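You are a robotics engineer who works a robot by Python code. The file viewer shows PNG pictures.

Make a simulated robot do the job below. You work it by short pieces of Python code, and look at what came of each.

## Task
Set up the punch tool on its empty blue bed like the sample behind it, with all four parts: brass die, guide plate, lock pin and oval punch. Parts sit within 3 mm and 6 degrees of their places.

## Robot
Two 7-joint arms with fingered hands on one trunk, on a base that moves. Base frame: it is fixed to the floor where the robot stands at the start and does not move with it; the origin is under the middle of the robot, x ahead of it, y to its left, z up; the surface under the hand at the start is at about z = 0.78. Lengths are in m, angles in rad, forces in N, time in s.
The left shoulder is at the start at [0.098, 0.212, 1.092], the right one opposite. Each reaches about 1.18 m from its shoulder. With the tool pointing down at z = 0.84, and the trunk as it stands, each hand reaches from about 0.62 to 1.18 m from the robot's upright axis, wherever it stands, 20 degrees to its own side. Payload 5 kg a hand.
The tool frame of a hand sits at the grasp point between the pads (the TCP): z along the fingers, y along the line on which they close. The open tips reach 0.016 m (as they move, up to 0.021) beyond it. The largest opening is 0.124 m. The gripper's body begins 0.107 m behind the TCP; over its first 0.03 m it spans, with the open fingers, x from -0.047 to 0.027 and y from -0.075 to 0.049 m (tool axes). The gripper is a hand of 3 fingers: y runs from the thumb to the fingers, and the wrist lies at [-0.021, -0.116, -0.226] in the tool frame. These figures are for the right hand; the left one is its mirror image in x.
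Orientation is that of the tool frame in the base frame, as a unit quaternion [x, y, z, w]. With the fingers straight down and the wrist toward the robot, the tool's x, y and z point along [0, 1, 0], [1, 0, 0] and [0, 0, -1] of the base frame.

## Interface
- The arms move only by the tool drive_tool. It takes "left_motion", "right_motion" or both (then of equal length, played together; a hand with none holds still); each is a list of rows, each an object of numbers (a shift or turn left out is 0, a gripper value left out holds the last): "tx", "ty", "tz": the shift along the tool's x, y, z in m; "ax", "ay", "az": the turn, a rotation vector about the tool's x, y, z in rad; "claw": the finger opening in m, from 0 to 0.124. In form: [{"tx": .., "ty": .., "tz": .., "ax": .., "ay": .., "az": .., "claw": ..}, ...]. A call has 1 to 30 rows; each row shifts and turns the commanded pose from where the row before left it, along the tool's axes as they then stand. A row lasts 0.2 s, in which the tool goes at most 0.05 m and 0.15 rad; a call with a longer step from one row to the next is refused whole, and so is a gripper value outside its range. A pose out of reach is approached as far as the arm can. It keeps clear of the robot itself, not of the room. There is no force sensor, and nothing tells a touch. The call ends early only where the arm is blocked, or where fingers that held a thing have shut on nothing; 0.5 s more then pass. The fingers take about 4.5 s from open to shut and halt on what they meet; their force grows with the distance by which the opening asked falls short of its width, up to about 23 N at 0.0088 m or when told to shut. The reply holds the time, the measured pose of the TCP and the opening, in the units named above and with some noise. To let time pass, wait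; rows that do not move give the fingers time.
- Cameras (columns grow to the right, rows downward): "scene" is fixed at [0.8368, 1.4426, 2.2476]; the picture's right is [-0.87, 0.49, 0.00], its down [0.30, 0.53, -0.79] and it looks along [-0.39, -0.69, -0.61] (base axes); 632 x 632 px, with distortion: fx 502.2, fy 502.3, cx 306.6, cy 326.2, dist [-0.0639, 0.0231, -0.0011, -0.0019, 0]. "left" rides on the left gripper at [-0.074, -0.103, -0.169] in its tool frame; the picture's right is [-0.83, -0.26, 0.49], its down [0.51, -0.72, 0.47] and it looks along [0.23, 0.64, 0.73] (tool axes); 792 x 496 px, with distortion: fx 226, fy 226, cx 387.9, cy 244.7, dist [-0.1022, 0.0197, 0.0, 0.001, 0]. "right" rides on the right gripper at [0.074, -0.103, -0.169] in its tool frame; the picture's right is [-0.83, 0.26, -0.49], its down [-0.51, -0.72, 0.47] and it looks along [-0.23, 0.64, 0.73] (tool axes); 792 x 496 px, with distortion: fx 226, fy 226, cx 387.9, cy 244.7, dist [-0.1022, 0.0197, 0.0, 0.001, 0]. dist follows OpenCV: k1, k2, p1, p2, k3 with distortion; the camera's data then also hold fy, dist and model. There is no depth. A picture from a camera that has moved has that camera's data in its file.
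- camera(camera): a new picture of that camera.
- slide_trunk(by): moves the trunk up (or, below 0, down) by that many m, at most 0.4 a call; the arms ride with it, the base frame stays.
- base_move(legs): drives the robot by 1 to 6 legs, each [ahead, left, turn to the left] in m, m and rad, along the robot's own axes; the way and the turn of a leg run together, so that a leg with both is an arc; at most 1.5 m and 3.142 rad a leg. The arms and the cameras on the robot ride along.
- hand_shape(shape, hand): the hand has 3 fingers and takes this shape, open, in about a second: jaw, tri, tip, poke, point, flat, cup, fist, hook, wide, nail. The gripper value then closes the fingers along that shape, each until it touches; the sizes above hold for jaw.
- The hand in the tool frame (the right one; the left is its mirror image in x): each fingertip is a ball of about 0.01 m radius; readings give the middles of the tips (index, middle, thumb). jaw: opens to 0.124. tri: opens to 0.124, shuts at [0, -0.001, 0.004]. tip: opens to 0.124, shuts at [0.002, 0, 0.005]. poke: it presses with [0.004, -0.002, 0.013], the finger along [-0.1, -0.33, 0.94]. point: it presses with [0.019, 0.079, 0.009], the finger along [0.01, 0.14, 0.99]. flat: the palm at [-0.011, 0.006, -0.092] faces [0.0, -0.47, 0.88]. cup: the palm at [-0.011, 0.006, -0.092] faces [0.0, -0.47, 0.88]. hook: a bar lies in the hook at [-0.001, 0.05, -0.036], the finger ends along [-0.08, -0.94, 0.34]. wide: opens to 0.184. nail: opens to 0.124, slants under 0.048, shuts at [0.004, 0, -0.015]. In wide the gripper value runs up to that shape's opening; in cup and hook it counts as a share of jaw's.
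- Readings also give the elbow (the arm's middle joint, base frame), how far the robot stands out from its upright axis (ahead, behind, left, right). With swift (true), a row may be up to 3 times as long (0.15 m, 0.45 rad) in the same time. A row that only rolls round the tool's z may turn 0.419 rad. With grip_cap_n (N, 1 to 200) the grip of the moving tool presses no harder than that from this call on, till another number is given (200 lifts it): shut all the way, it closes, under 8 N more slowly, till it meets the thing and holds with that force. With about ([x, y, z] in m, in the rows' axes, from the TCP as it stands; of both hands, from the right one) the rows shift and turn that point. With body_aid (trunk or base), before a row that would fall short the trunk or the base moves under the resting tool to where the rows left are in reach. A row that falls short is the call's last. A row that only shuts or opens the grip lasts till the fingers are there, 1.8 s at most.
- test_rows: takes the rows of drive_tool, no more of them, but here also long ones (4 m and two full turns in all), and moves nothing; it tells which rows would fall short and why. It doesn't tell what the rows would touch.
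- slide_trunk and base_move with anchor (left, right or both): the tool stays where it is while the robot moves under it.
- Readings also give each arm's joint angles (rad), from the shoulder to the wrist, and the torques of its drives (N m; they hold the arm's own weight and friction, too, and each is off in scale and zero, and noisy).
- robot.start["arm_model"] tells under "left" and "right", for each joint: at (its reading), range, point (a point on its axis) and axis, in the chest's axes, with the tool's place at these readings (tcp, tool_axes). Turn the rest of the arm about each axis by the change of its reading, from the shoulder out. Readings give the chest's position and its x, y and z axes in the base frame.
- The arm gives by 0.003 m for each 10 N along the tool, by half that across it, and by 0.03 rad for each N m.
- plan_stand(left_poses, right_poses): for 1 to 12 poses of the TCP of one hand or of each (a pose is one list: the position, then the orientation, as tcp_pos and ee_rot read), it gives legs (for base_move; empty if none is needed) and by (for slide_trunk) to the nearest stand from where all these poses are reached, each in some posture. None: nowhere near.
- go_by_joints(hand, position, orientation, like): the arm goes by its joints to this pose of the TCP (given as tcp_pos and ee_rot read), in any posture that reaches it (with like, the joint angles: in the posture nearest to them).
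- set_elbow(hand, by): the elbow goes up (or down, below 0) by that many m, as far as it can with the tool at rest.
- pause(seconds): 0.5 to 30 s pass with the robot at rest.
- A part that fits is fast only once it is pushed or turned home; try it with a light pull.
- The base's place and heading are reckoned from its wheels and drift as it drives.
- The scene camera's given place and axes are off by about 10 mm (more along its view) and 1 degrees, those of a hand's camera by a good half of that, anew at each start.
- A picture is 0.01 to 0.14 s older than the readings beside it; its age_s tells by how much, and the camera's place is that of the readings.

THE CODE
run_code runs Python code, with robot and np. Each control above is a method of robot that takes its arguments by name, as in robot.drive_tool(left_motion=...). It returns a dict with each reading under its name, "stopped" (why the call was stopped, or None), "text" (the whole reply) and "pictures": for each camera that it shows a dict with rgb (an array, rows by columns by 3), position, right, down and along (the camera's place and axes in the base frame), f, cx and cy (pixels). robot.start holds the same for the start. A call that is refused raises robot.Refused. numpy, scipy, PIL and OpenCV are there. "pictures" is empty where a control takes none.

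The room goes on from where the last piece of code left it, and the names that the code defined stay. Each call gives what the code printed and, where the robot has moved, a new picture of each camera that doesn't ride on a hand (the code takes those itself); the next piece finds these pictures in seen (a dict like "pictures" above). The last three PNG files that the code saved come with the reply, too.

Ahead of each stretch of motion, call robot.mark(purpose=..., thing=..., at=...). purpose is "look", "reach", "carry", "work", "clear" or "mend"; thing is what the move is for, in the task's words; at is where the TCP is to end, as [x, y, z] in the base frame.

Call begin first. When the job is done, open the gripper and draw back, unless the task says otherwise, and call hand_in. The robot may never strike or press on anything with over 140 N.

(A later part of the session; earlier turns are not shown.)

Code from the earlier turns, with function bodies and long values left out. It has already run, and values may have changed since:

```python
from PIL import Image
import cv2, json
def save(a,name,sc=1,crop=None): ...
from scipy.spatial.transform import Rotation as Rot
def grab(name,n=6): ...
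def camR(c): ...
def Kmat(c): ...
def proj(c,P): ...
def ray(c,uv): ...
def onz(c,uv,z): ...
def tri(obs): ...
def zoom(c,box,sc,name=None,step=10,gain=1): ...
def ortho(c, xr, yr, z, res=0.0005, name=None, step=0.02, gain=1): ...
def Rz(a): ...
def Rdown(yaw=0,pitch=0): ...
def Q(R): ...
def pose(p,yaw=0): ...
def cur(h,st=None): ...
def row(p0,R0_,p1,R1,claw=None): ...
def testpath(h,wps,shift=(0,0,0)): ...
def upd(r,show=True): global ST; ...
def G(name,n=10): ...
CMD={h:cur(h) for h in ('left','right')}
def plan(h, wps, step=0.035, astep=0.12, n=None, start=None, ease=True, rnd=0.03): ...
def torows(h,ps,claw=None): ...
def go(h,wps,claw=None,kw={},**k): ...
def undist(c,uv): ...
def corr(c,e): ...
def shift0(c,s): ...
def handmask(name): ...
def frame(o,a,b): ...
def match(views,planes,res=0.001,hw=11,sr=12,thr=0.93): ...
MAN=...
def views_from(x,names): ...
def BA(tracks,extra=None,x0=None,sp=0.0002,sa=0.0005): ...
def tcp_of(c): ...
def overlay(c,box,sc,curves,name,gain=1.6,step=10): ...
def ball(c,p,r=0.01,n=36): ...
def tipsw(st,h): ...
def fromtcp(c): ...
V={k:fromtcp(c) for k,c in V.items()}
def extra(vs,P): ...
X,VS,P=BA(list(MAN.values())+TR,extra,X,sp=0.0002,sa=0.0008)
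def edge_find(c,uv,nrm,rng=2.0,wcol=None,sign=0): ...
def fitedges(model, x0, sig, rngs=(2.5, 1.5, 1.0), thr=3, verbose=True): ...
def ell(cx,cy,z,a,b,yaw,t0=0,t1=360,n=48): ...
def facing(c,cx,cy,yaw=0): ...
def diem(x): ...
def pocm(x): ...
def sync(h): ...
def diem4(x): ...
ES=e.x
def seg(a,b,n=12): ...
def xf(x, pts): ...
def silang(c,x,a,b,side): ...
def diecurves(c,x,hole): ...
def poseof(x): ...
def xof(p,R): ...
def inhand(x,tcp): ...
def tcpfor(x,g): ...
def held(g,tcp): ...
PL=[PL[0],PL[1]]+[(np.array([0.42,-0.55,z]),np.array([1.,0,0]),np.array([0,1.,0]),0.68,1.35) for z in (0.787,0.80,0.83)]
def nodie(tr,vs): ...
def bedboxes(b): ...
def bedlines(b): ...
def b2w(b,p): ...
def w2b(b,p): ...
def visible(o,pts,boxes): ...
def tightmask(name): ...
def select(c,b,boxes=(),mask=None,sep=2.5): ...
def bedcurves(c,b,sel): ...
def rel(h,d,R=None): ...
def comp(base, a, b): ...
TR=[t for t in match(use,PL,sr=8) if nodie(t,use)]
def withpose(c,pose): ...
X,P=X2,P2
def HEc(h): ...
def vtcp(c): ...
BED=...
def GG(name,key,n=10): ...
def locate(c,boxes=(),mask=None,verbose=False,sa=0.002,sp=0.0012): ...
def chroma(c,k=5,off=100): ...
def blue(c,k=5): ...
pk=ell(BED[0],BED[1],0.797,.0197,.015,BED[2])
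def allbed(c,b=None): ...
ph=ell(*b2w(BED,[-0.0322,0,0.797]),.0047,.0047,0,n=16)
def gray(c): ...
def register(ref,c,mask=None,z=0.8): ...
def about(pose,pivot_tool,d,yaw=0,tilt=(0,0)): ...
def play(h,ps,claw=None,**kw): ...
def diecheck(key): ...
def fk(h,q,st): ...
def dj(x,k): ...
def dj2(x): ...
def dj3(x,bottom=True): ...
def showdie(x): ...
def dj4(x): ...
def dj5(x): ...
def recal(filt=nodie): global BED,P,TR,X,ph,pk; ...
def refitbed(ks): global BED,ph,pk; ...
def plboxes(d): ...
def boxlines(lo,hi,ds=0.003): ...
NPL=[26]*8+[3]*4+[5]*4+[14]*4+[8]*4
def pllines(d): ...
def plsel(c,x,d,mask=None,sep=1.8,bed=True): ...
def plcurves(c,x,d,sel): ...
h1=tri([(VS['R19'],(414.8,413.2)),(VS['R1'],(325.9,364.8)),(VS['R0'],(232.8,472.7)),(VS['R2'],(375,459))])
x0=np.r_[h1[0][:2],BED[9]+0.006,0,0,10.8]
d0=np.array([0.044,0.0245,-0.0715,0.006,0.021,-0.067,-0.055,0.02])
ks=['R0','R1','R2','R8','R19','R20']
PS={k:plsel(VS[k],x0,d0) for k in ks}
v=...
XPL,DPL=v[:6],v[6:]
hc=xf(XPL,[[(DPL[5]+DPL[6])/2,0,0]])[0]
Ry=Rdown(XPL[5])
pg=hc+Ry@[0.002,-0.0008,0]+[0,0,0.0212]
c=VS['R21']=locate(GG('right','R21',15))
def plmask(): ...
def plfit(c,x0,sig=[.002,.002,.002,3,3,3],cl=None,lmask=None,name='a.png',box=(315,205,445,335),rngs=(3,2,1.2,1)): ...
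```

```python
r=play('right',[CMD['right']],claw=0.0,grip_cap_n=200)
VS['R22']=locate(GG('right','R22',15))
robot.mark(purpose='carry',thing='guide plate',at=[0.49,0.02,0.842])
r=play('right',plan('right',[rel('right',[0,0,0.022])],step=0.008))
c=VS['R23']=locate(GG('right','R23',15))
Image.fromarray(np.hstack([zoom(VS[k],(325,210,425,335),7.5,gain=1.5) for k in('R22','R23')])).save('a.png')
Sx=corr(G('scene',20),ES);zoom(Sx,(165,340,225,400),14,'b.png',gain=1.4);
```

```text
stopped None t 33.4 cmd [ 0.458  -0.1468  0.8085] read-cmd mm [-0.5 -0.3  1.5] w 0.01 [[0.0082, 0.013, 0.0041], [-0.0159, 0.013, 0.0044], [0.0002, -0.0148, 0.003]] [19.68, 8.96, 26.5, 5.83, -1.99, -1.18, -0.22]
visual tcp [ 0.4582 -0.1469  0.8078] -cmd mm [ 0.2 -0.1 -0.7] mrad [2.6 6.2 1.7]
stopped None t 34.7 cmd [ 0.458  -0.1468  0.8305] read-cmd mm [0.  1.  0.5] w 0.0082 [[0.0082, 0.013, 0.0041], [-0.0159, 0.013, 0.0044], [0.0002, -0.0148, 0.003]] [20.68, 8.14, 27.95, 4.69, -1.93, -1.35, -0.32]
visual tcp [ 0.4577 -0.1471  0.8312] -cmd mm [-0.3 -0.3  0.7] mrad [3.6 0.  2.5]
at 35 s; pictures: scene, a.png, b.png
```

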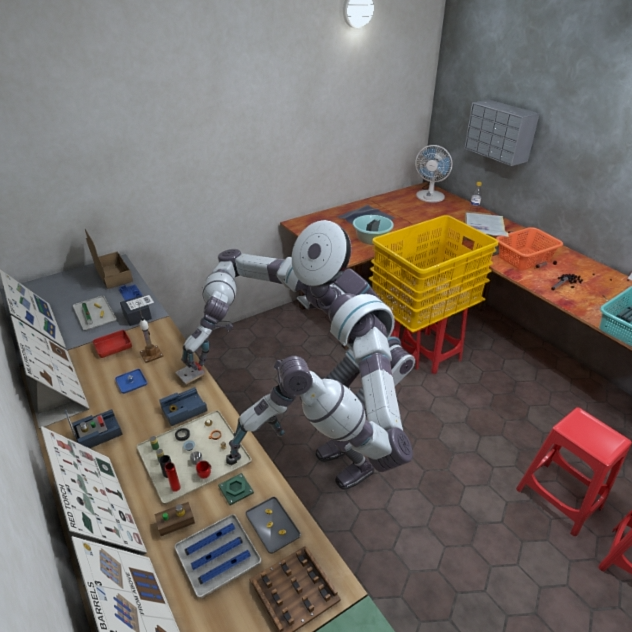

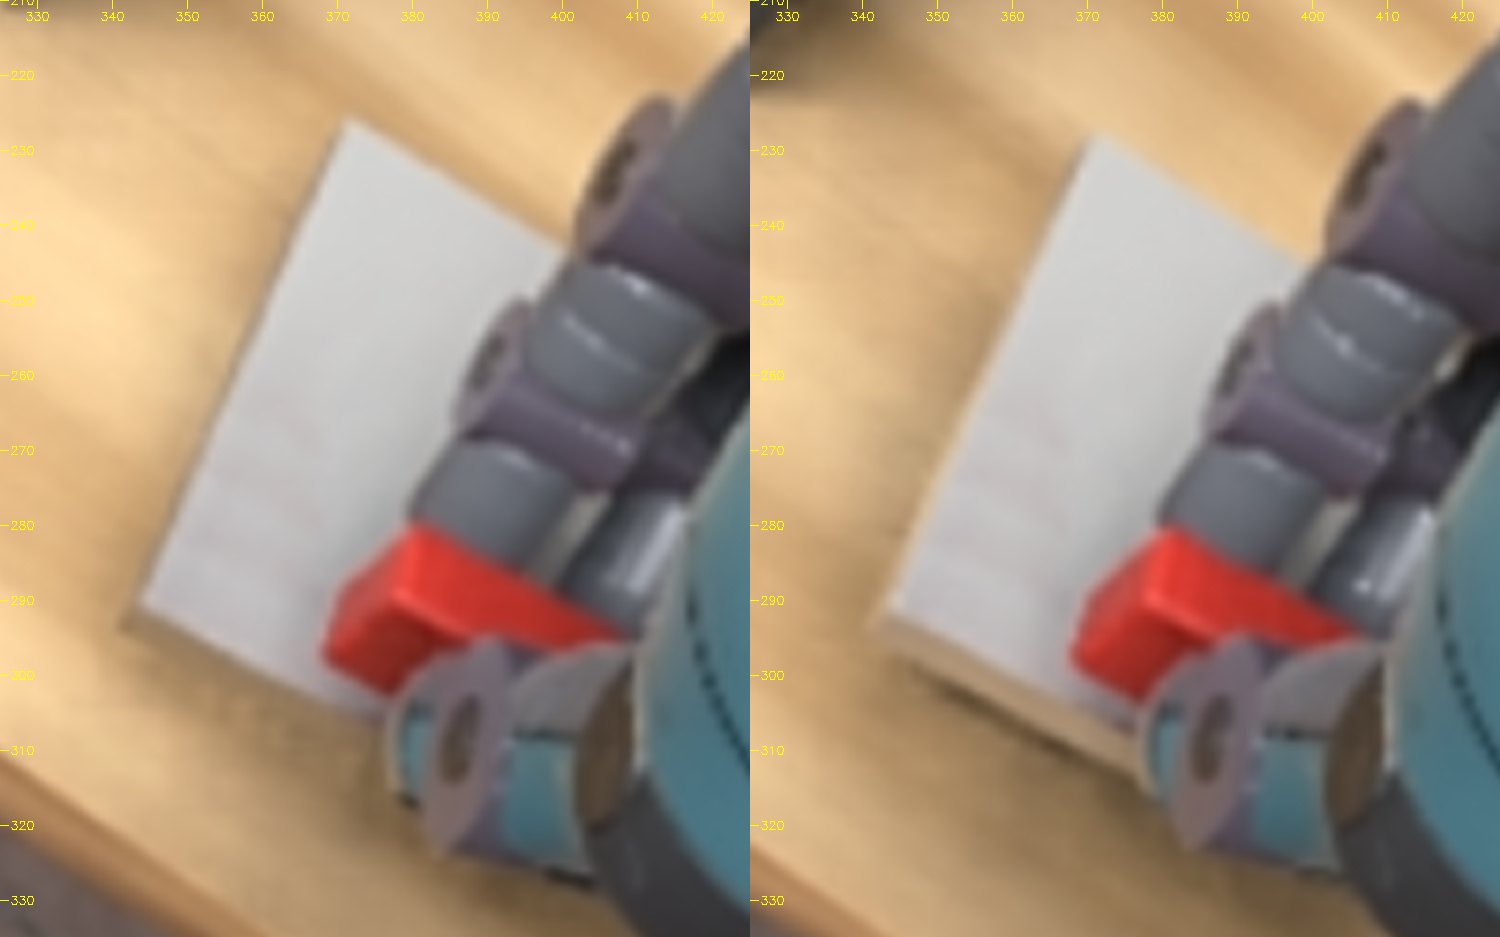

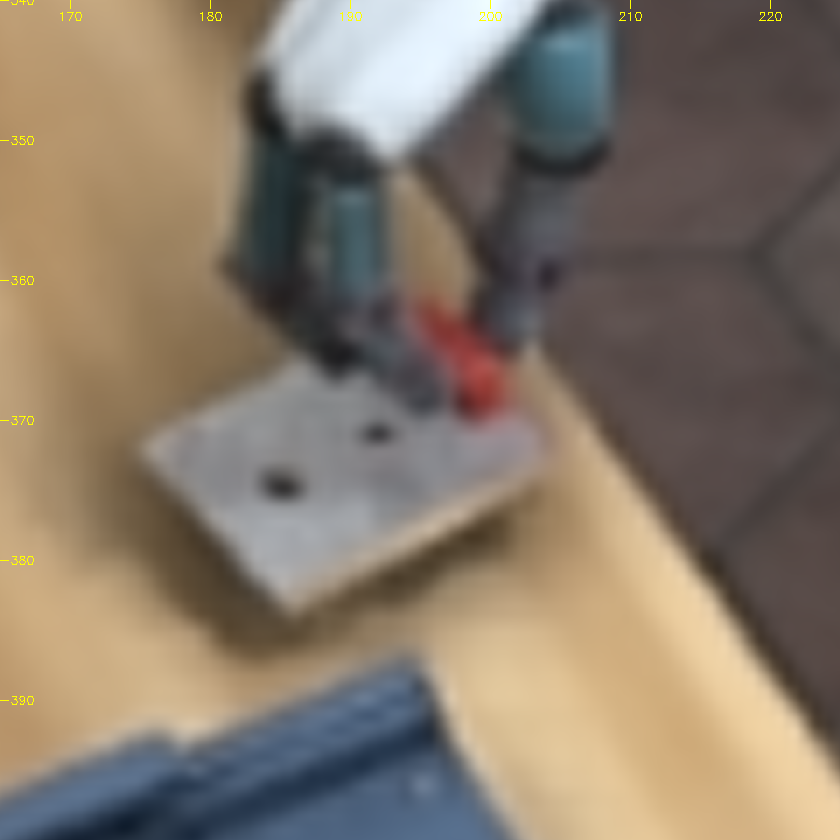

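```python
def pltop(c,x,lim=None):
    w,xa,xn,t,hw,h0,h1,hh=DPL;B=(-0.5,0,1);Rr=(0.5,-1,0)
    return [(c,xf(x,seg((xn+.004,w,0),(xa-.004 if lim is None else lim,w,0),30)),B),(c,xf(x,seg((xn,w-.003,0),(xn,0.017,0),14)),B)]+([(c,xf(x,seg((xa,w-.003,0),(xa,0.006,0),14)),B)] if lim is None else [])+[
     (c,xf(x,seg((h1,hw-.003,hh),(h1,-0.012,hh),14)),(1,-1,0)),(c,xf(x,seg((h1,hw+.0005,.003),(h1,hw+.0005,hh-.003),8)),Rr),(c,xf(x,seg((h0+.002,hw+.0005,0),(h1-.002,hw+.0005,0),6)),Rr),(c,xf(x,seg((h0,hw-.001,0),(h0,hw-.007,0),5)),Rr)]
x21=fitedges(lambda x:pltop(VS['R21'],x),XPL,[.002,.002,.0002,1,1,3])
x22=fitedges(lambda x:pltop(VS['R22'],x),XPL,[.002,.002,.0002,.01,.01,3])
def platefit(c,g,lim=None,extra=None,st=3):
    x0=held(g,vtcp(c));p0,R0_=poseof(x0);piv=np.array([-0.061,0,0.015]);w0=p0+R0_@piv
    def toX(e):
        R=Rot.from_rotvec(e[3:],degrees=True).as_matrix()@R0_;return xof(w0+e[:3]-R@piv,R)
    e=fitedges(lambda e:pltop(c,toX(e),lim)+(extra(toX(e)) if extra else []),np.zeros(6),[.001,.001,.0004,st,st,3],rngs=(3,2,1.2,1))
    x=toX(e);print('plate',np.round(x,4).tolist(),'in bed',np.round(w2b(BED,x[:3])*1e3,1),'yaw',round(x[5]-BED[2],2));return x
gp=inhand(x22,vtcp(VS['R22']));platefit(VS['R22'],gp);x23=platefit(VS['R23'],gp)
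Image.fromarray(np.hstack([overlay(VS[k],(325,210,425,335),7.5,[m[1] for m in pltop(VS[k],x)],None,1.5) for k,x in(('R22',x22),('R23',x23))])).save('a.png')
```

```text
n 89 of 91 med 0.2 
 x [0.5177, -0.137, 0.787, 0.8102, 0.2123, 10.476] 
 sd [0.0003, 0.0001, 0.0002, 0.4248, 0.2442, 0.1462]
n 87 of 91 med 0.13 
 x [0.5171, -0.1376, 0.787, -0.0014, 0.001, 10.6367] 
 sd [0.0002, 0.0001, 0.0002, 0.01, 0.01, 0.1295]
n 87 of 91 med 0.1 
 x [0.0002, -0.0001, -0.0003, 0.1596, 0.2067, 0.0246] 
 sd [0.0003, 0.0001, 0.0004, 0.428, 0.2107, 0.138]
plate [0.5173, -0.1376, 0.7865, 0.1582, 0.2077, 10.6613] in bed [-111.6 -156.2  786.5] yaw 7.95
n 87 of 91 med 0.17 
 x [-0.0006, -0.0003, -0.0003, 1.1812, 2.2668, -0.4124] 
 sd [0.0003, 0.0001, 0.0004, 0.4226, 0.2084, 0.1432]
plate [0.5156, -0.1382, 0.8084, 1.2391, 1.9074, 10.2628] in bed [-113.3 -156.7  808.4] yaw 7.55
at 35 s; pictures: a.png
```

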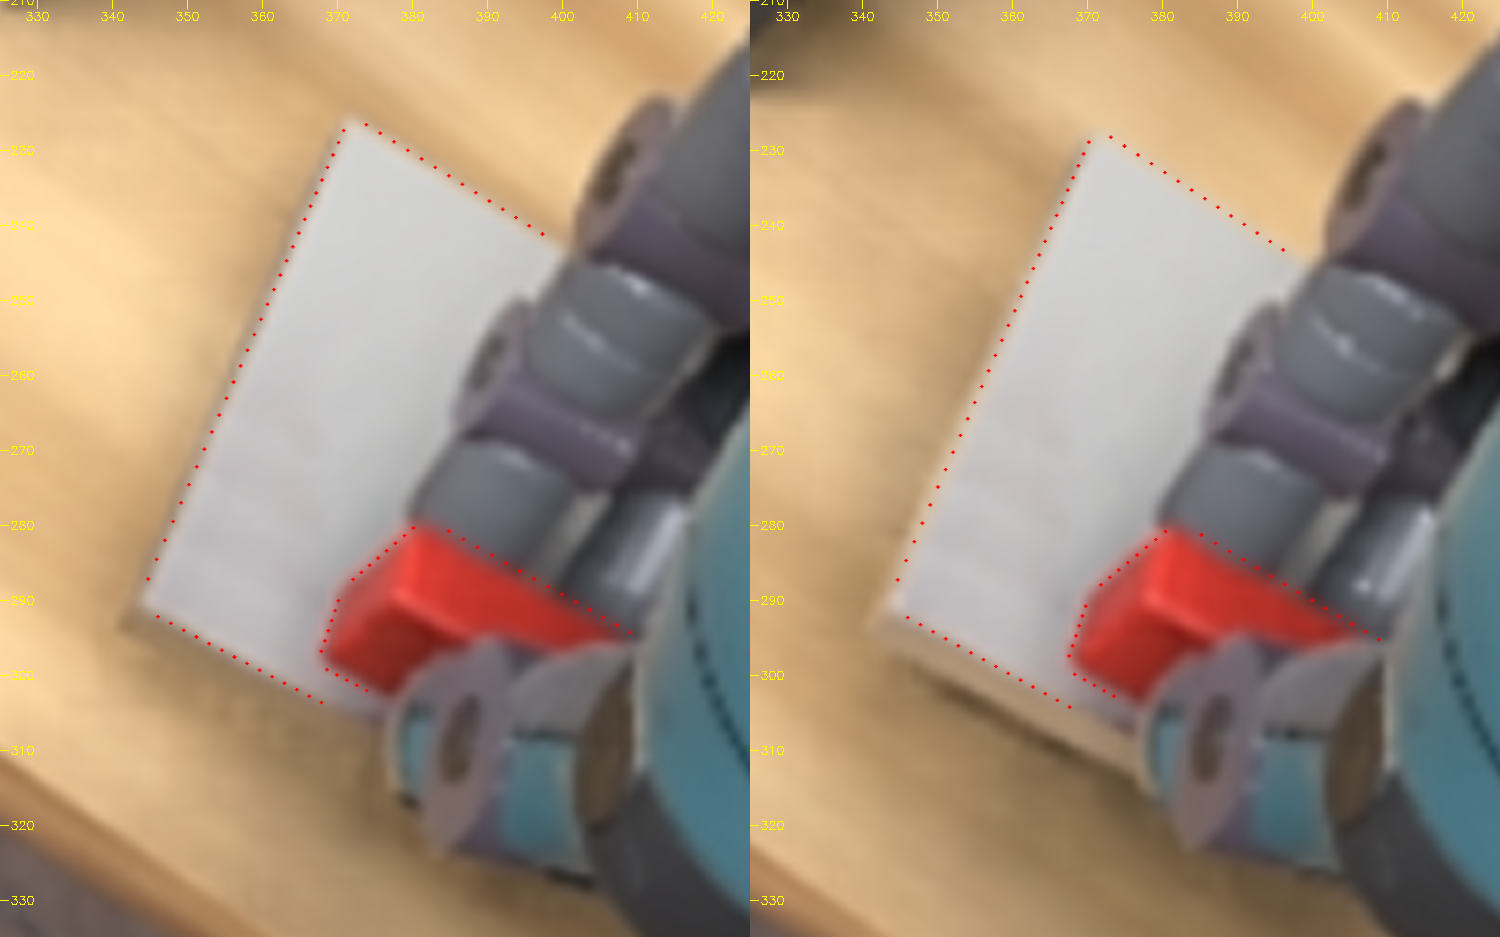

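```python
gp0=gp;gp=inhand(x23,vtcp(VS['R23']))
def bedpose(dx,dy,z,tx=0,ty=0,yaw=0): return np.r_[b2w(BED,[dx,dy,z]),tx,ty,BED[2]+yaw]
tg=tcpfor(bedpose(-0.0725,0,0.833),gp);print(tg[0])
robot.mark(purpose='carry',thing='guide plate',at=list(map(float,tg[0]-[0,0,0.012])))
b=CMD['right']
r=play('right',plan('right',[(b[0]+[0.008,0.035,0.04],b[1]),(tg[0]+[-0.003,-0.008,0.02],tg[1]),tg],step=0.025,rnd=0.02))
c=VS['R24']=locate(GG('right','R24',15),boxes=[((-0.147,-0.047,0.822),(-0.046,0.047,0.835))],verbose=True)
x24=platefit(c,gp)
cl=register(VS['L1'],GG('left','Ltmp',20))
def plall(x): return [xf(x,l) for l in pllines(DPL)]
overlay(c,(315,170,445,335),7,[m[1] for m in pltop(c,x24)]+[(a,1) for a in allbed(c)],'a.png',1.7)
overlay(cl,(660,95,792,215),8,plall(x24)+[(a,1) for a in allbed(cl)],'b.png',1.9)
Sx=corr(G('scene',20),ES);overlay(Sx,(155,375,225,430),16,plall(x24)+[(a,1) for a in allbed(Sx)],'c.png',gain=1.6);
```

```text
[0.48971808 0.01958783 0.85404054]
stopped None t 37.1 cmd [0.4897 0.0196 0.854 ] read-cmd mm [-0.2  0.   1.6] w 0.0082 [[0.0082, 0.013, 0.0041], [-0.0159, 0.013, 0.0044], [0.0002, -0.0148, 0.003]] [27.28, 1.34, 27.76, 6.17, -2.71, -0.81, -0.25]
n 123 of 130 med 0.11 
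 x [-0.0003, -0.001, 0.0003, -0.0001, 0.0009, 0.0009] 
 sd [0.0015, 0.0013, 0.0015, 0.0004, 0.0005, 0.0007]
visual tcp [0.4897 0.0191 0.8528] -cmd mm [-0.1 -0.5 -1.3] mrad [0.8 0.7 0.2]
n 85 of 91 med 0.19 
 x [0.0003, -0.0, -0.0002, -0.0569, 0.2059, 0.2588] 
 sd [0.0003, 0.0001, 0.0004, 0.4722, 0.1795, 0.1546]
plate [0.5491, 0.0201, 0.8313, -0.0139, 0.2479, 2.9804] in bed [-7.240e+01 -2.000e-01  8.313e+02] yaw 0.27
reg 365 [ 0.37 -0.39  0.16 -0.02  0.39 -0.44] 0.052297682721857086
at 37 s; pictures: scene, a.png, b.png, c.png
```

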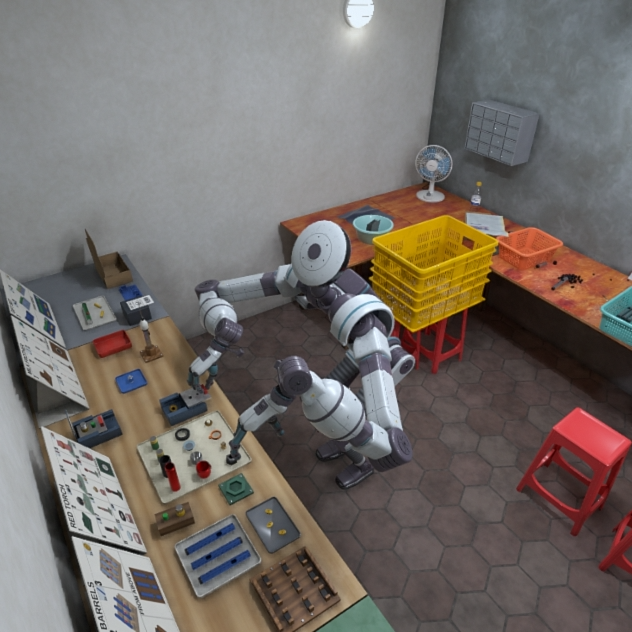

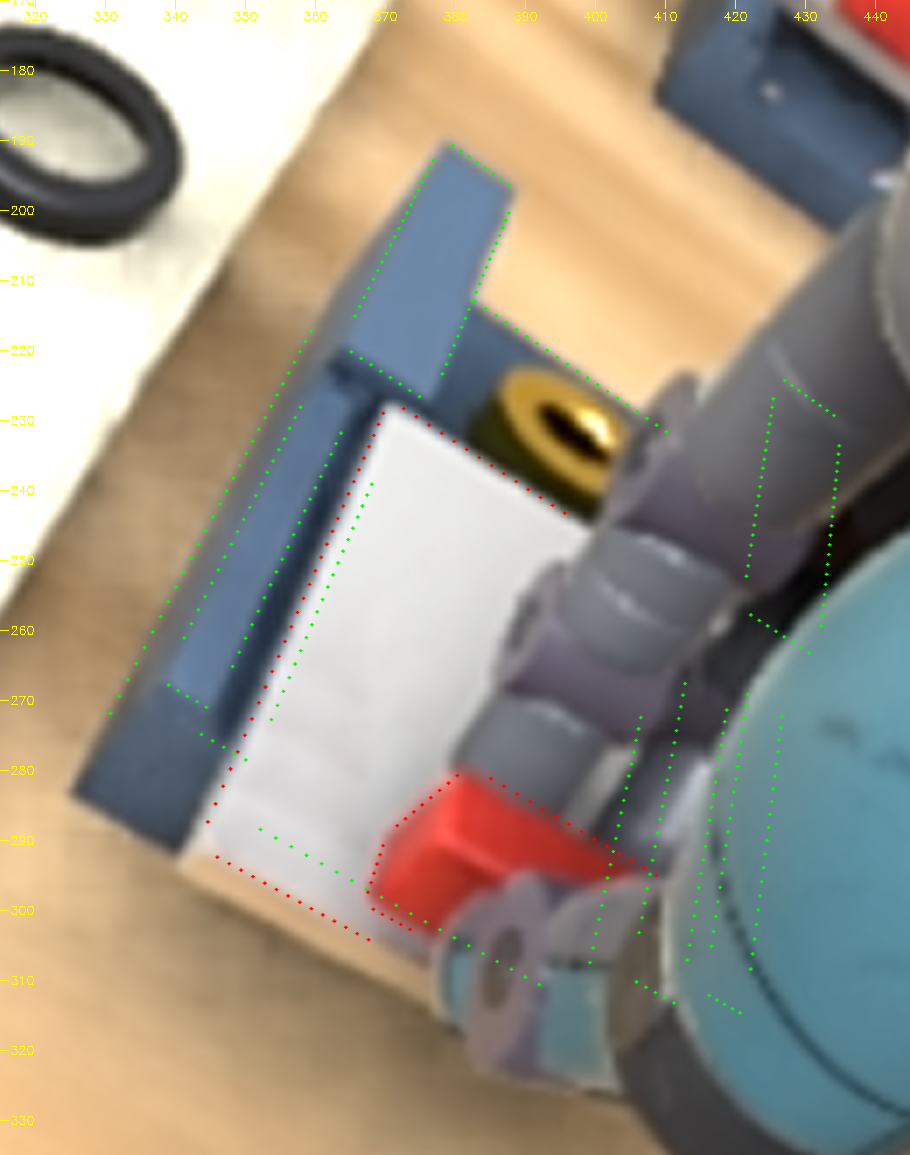

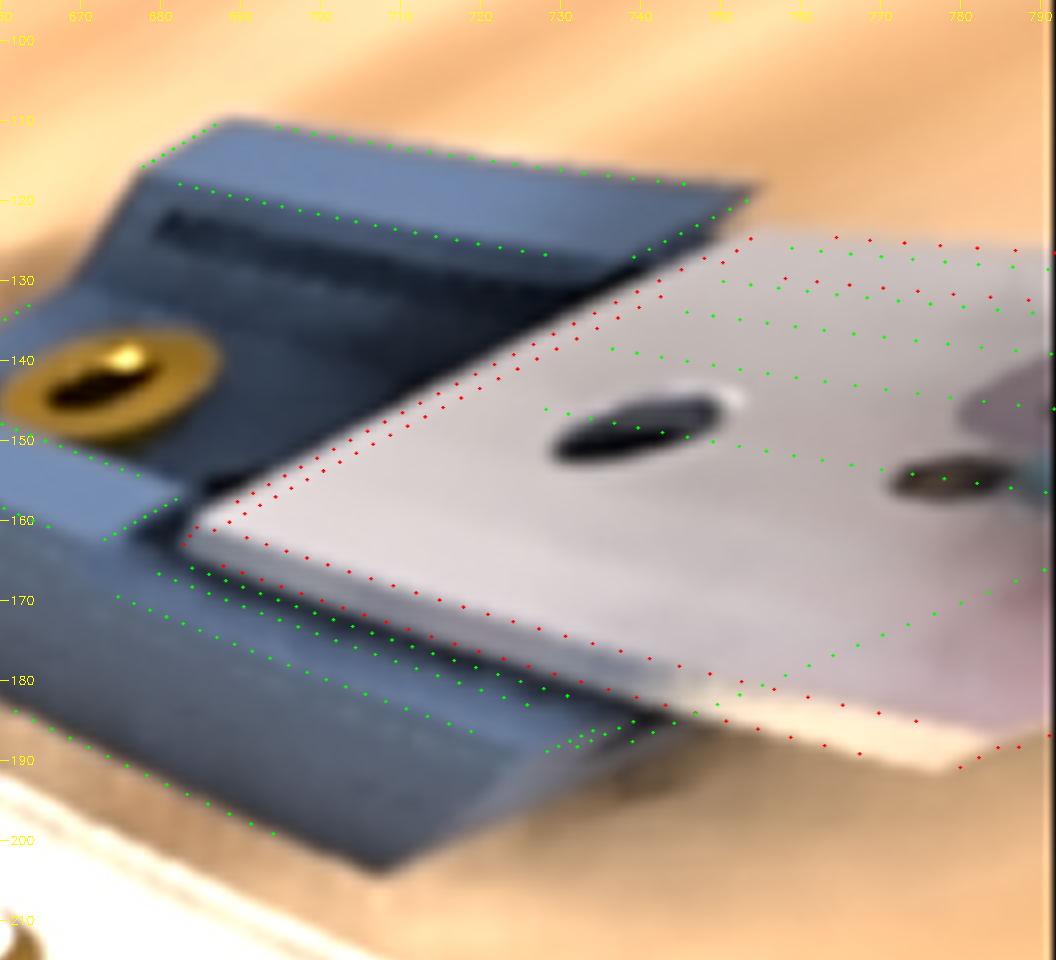

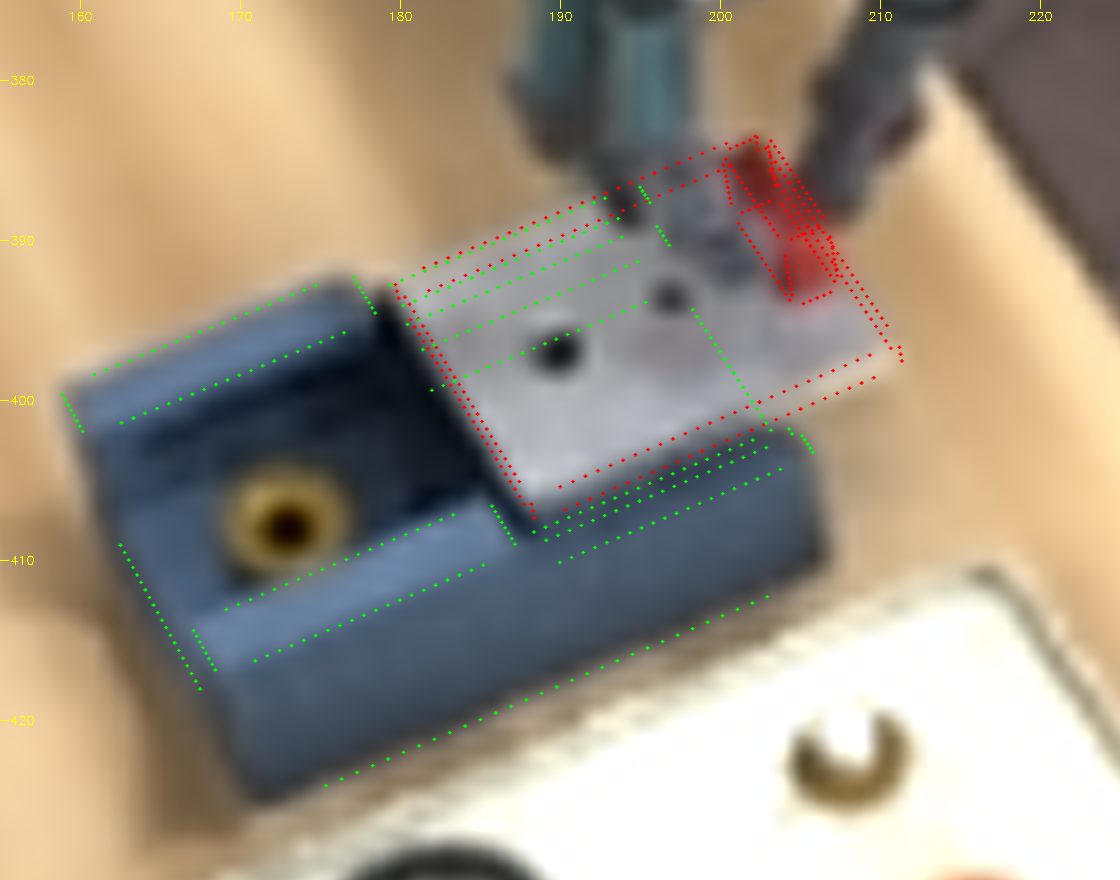

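```python
gp=inhand(x24,vtcp(c));b=CMD['right'];pv=gp[0]
ps=[about(b,pv,[0.0005*k,0.0002,dz],-0.2,(0,-0.1)) for k,dz in zip((1,2,3,3,3),(-0.003,-0.006,-0.008,-0.0097,-0.0108))]
r=play('right',ps)
c=VS['R25']=locate(GG('right','R25',15),boxes=[((-0.147,-0.047,0.812),(-0.044,0.047,0.823))])
x25=platefit(c,gp)
cl=register(VS['L1'],GG('left','Ltmp',20))
Image.fromarray(np.hstack([overlay(c,(320,180,430,320),7,[m[1] for m in pltop(c,x25)],None,1.7),overlay(cl,(660,85,792,225),7,plall(bedpose(w2b(BED,x25[:3])[0],0,0.8206)),None,1.9)])).save('a.png')
```

```text
stopped None t 38.3 cmd [0.4912 0.02   0.8431] read-cmd mm [-2.3  0.4  2.7] w 0.0082 [[0.0084, 0.0123, 0.0053], [-0.0159, 0.013, 0.0044], [0.0002, -0.0148, 0.003]] [25.03, 3.84, 24.68, 3.46, -2.4, 0.81, -0.47]
visual tcp [0.4904 0.0203 0.8441] -cmd mm [-0.7  0.3  0.9] mrad [ 0.8 -1.2  2.6]
n 89 of 91 med 0.12 
 x [0.0003, -0.0001, -0.0004, -1.9906, -1.7462, 0.0012] 
 sd [0.0003, 0.0001, 0.0004, 0.4528, 0.1774, 0.1427]
plate [0.5507, 0.0206, 0.8242, -2.0024, -1.7082, 2.9185] in bed [-7.070e+01  3.000e-01  8.242e+02] yaw 0.21
reg 371 [ 0.92 -0.27 -0.81 -0.43  1.23 -0.8 ] 0.05515217052203525
at 38 s; pictures: scene, a.png
```

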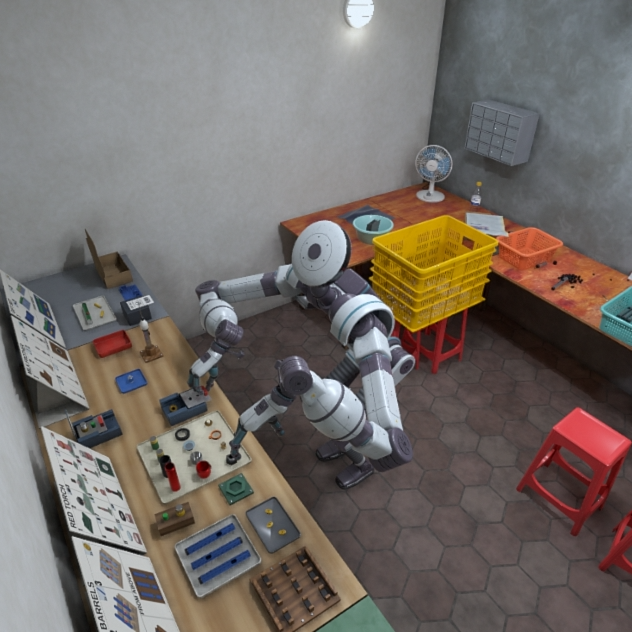

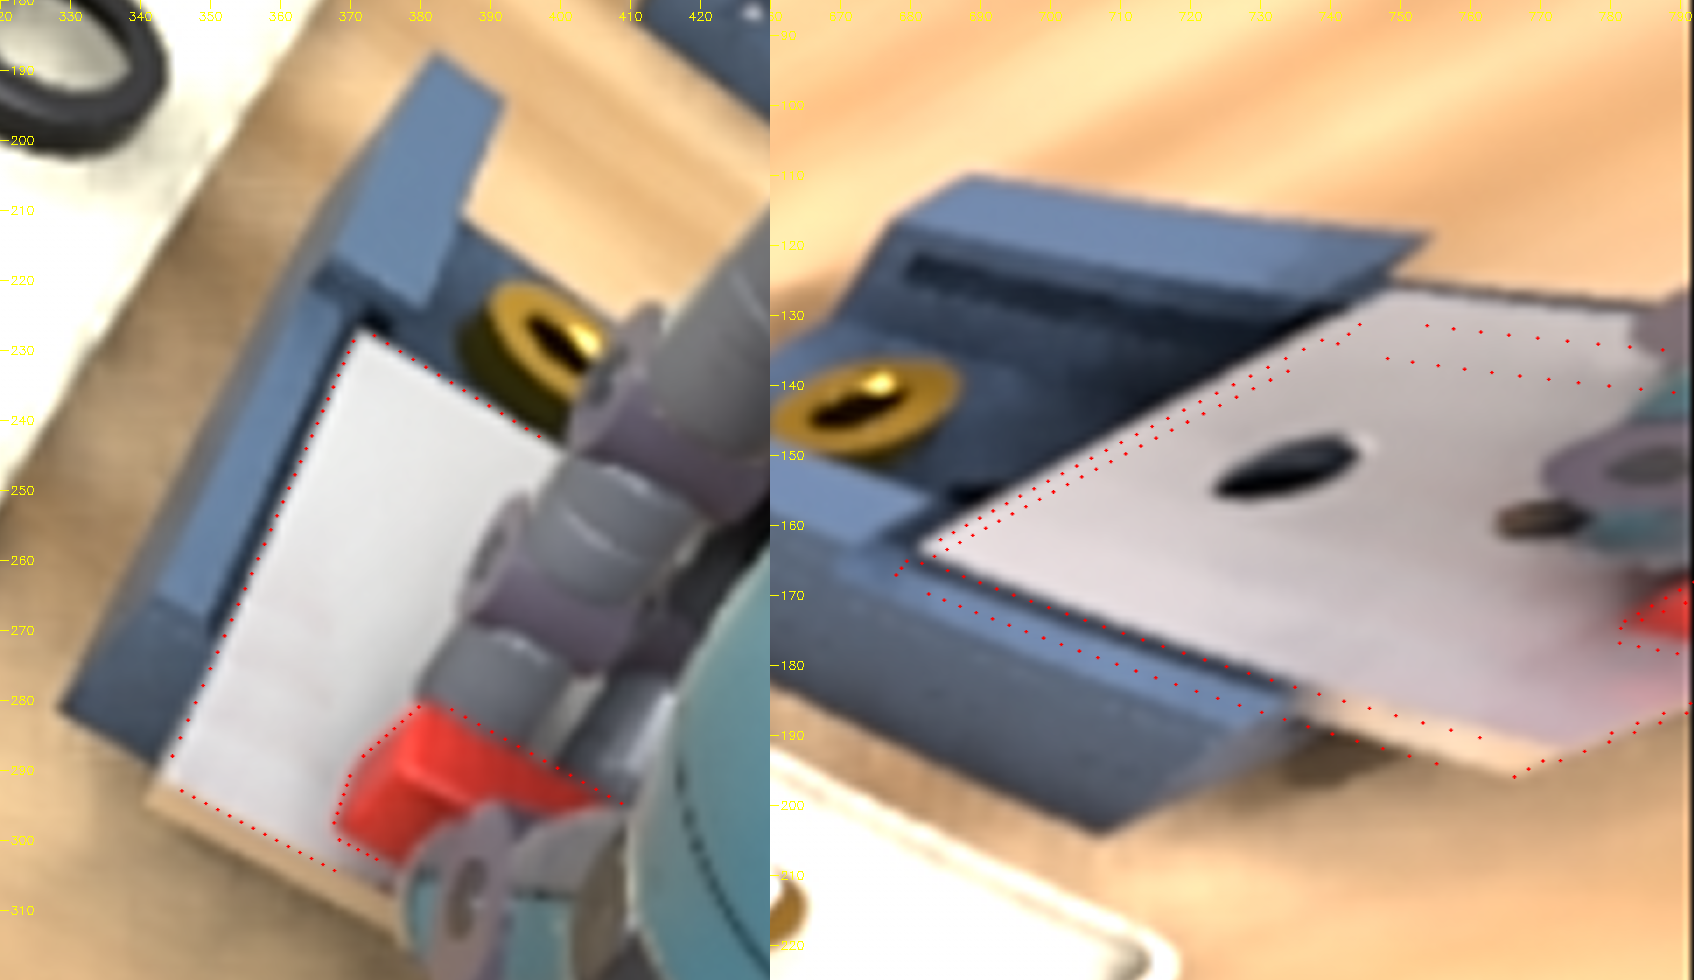

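```python
w,xa,xn,t,hw,h0,h1,hh=DPL
def lext(x): return [(cl,xf(x,seg((xa,w-.004,0),(xa,-w+.004,0),24))),(cl,xf(x,seg((xa-.002,-w,0),(xa-.022,-w,0),12))),(cl,xf(x,seg((xa-.004,w,0),(xn+.004,w,0),24))),(cl,xf(x,seg((xn,w-.002,0),(xn,w-.012,0),6)))]
x25=platefit(c,gp,extra=lext)
def corners(x):
    print('top corners FL,FR,NL,NR(at bed front)',np.round(w2b(BED,xf(x,[[xa,w,0],[xa,-w,0],[-0.044,w,0],[-0.044,-w,0]]))*1e3,1).tolist())
corners(x25)
def prof(c,x,ys,z,xs):
    Pp=np.array([[xf(x,[[a,y,z]])[0] for a in xs] for y in ys]);uv=proj(c,Pp).astype(np.float32)
    return cv2.remap(c['rgb'].astype(np.float32),uv[...,0],uv[...,1],cv2.INTER_CUBIC).mean(1)
def plot(curves,xs,name=None,H=300,W=1400,tick=1):
    o=np.full((H,W,3),255,np.uint8);cols=[(255,0,0),(0,150,0),(0,0,255),(0,0,0),(200,0,200),(0,170,170),(220,140,0)]
    X_=((xs-xs[0])/(xs[-1]-xs[0])*(W-1))
    for v in np.arange(np.ceil(xs.min()),xs.max(),tick):
        u=int((v-xs[0])/(xs[-1]-xs[0])*(W-1));cv2.line(o,(u,0),(u,H),(220,220,220),1);cv2.putText(o,'%g'%v,(u-8,12),0,0.4,(0,0,0),1)
    for cv_,col in zip(curves,cols):
        y=(cv_-cv_.min())/np.ptp(cv_);cv2.polylines(o,[np.stack([X_,H-5-y*(H-25)],1).astype(np.int32)],False,col,1,cv2.LINE_AA)
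    if name:Image.fromarray(o).save(name)
    return o
ys=np.arange(0.032,0.058,0.0001);ims=[]
for s in(1,-1):
    ims.append(plot([prof(VS[k],XPL,s*ys,0,np.linspace(-0.005,0.02,30))[:,2] for k in('R0','R1','R2','R8','R19')],ys*1e3,H=220))
for s in(1,-1):
    ims.append(plot([prof(VS[k],bedpose(0,0,0),s*ys,BED[11],np.linspace(-0.105,-0.065,30)).mean(1) for k in('R0','R1','R2','R8','R19')],ys*1e3,H=300))
Image.fromarray(np.vstack(ims)).save('a.png')
for k in('R0','R1','R2','R8','R19'):print(k,w2b(BED,VS[k]['position']))
overlay(cl,(660,95,792,215),8,[m[1] for m in lext(x25)],'b.png',1.9);
```

```text
n 154 of 157 med 0.2 
 x [0.0005, -0.0001, -0.0002, -2.2986, -2.2873, 0.2622] 
 sd [0.0001, 0.0001, 0.0002, 0.1563, 0.1585, 0.1141]
plate [0.551, 0.0208, 0.8249, -2.3054, -2.2546, 3.1793] in bed [-7.040e+01  4.000e-01  8.249e+02] yaw 0.47
top corners FL,FR,NL,NR(at bed front) [[-46.3, 44.2, 823.9], [-45.6, -42.9, 827.6], [-114.7, 43.6, 821.4], [-114.1, -43.5, 825.1]]
R0 [ 0.00465691 -0.11398498  1.24775921]
R1 [-0.16926513 -0.03880752  1.24708306]
R2 [-0.04969595  0.01205597  1.09649555]
R8 [-0.11891078  0.08760916  0.98460668]
R19 [-0.12658711  0.03131564  1.05004892]
at 38 s; pictures: a.png, b.png
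```

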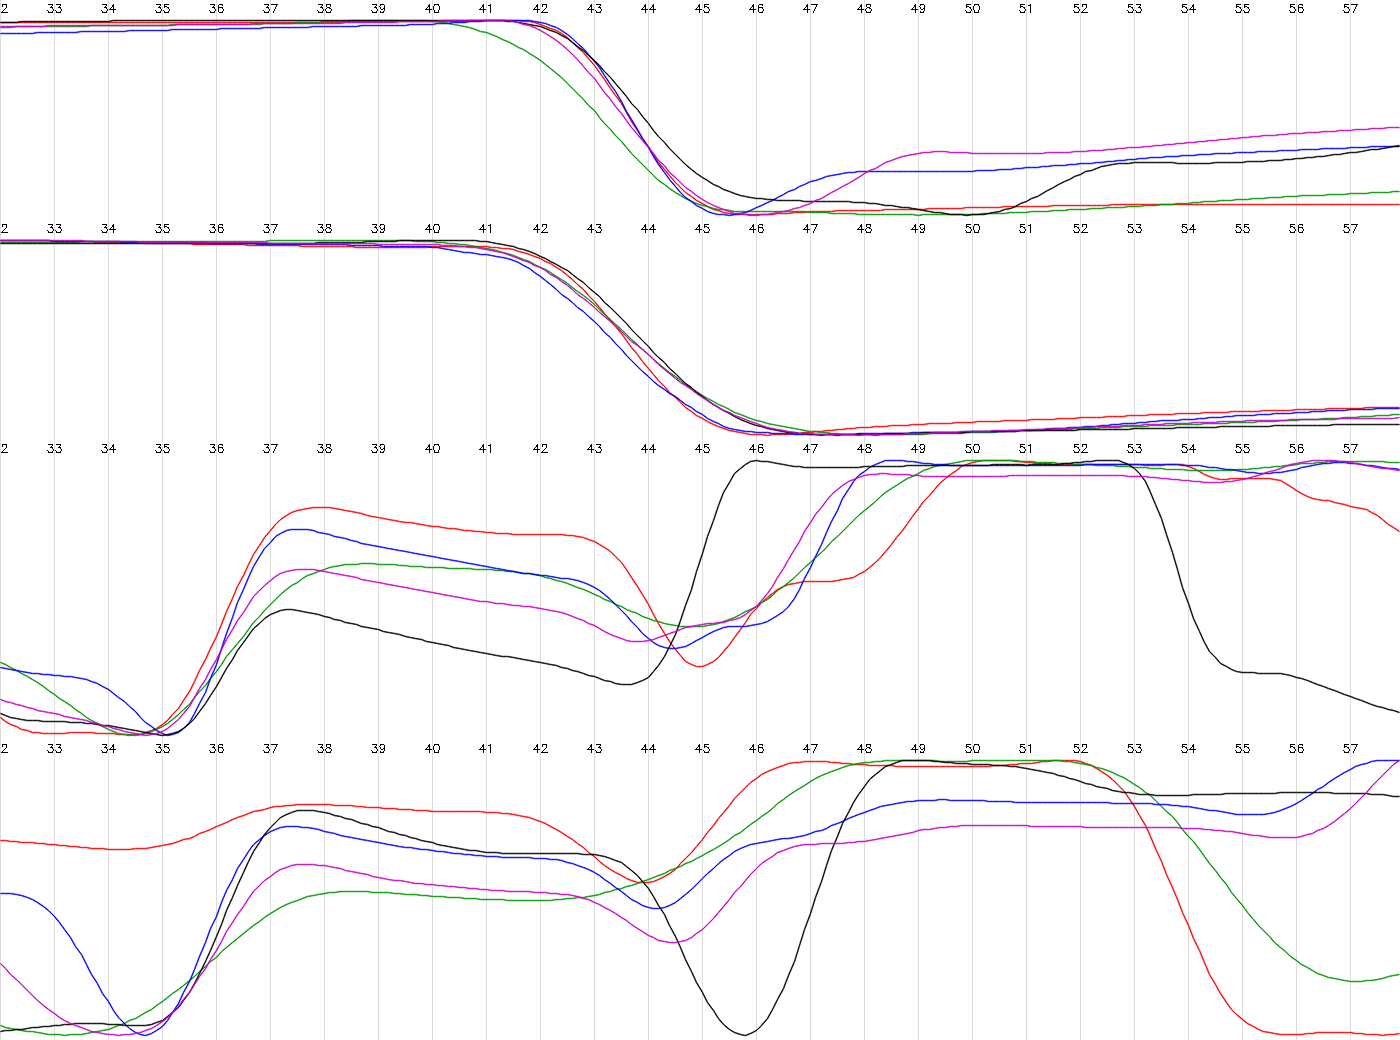

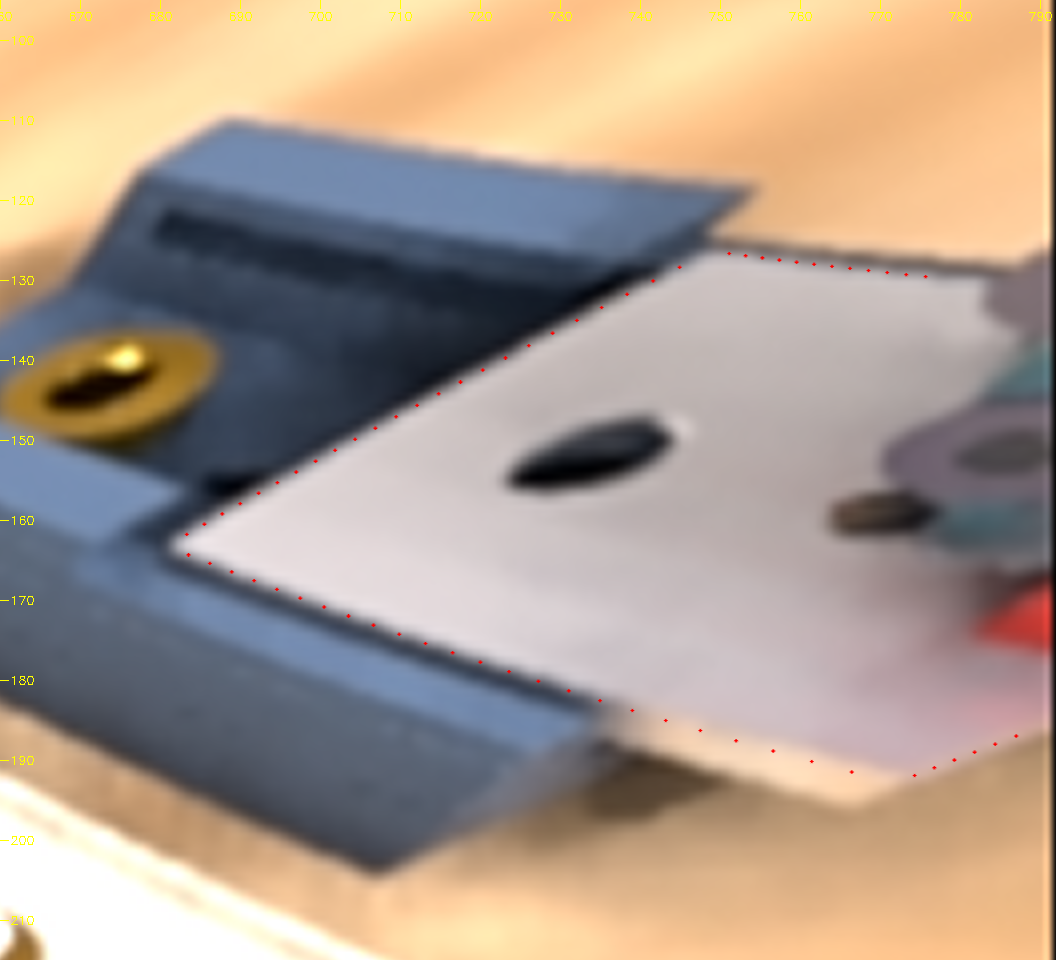

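```python
b=CMD['right'];pfl=gp[0]+gp[1]@[xa,w,0]
robot.mark(purpose='carry',thing='guide plate',at=list(map(float,b[0]+[0,0.001,-0.001])))
ps=[about(b,pfl,[0,0.0004,0.0005],-0.2),about(b,pfl,[0,0.001,0.0005],-0.4),about(b,pfl,[0,0.001,0.0],-0.4),about(b,pfl,[0,0.0003,-0.0003],-0.4)]
r=play('right',ps)
def platecheck(key,lim=None,left=True):
    global c,cl
    x0=held(gp,CMD['right']);dx=w2b(BED,x0[:3])[0]
    c=VS[key]=locate(GG('right',key,15),boxes=[((dx-0.075,-0.047,0.812),(dx+0.028,0.047,0.823))])
    cl=register(VS['L1'],GG('left','Ltmp',20))
    x=platefit(c,gp,lim)
    if left: x=platefit(c,inhand(x,vtcp(c)),lim,extra=lext)
    corners(x)
    Image.fromarray(np.hstack([overlay(c,(320,180,430,320),7,[m[1] for m in pltop(c,x,lim)],None,1.7),overlay(cl,(640,85,792,225),7,plall(bedpose(w2b(BED,x[:3])[0],0,0.8206)),None,1.9)])).save('a.png');return x
x26=platecheck('R26')
```

```text
stopped None t 39.4 cmd [0.4909 0.0209 0.8428] read-cmd mm [-1.6  0.8  0.5] w 0.0081 [[0.008, 0.0125, 0.0048], [-0.0159, 0.013, 0.0044], [0.0002, -0.0148, 0.003]] [26.36, 1.44, 26.57, 6.27, -2.17, -0.63, -0.33]
visual tcp [0.4909 0.0205 0.843 ] -cmd mm [ 0.  -0.4  0.1] mrad [ 0.2 -0.1  2.3]
reg 380 [ 0.66 -0.28 -0.45 -0.2   0.73 -0.55] 0.0497472362583693
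n 87 of 91 med 0.11 
 x [0.0003, -0.0001, -0.0002, 0.1597, -0.9696, 0.036] 
 sd [0.0003, 0.0001, 0.0004, 0.4811, 0.1908, 0.1463]
plate [0.551, 0.0209, 0.8225, 0.1165, -0.871, 2.5397] in bed [-7.050e+01  5.000e-01  8.225e+02] yaw -0.17
n 149 of 157 med 0.2 
 x [0.0004, -0.0001, -0.0, -0.5377, -0.4238, 0.2913] 
 sd [0.0001, 0.0001, 0.0002, 0.1472, 0.1379, 0.1125]
plate [0.5514, 0.021, 0.8228, -0.4157, -1.2956, 2.8356] in bed [-7.000e+01  6.000e-01  8.228e+02] yaw 0.12
top corners FL,FR,NL,NR(at bed front) [[-45.6, 44.3, 823.0], [-45.4, -42.9, 823.8], [-114.1, 44.1, 821.5], [-113.9, -43.1, 822.2]]
at 39 s; pictures: scene, a.png
```

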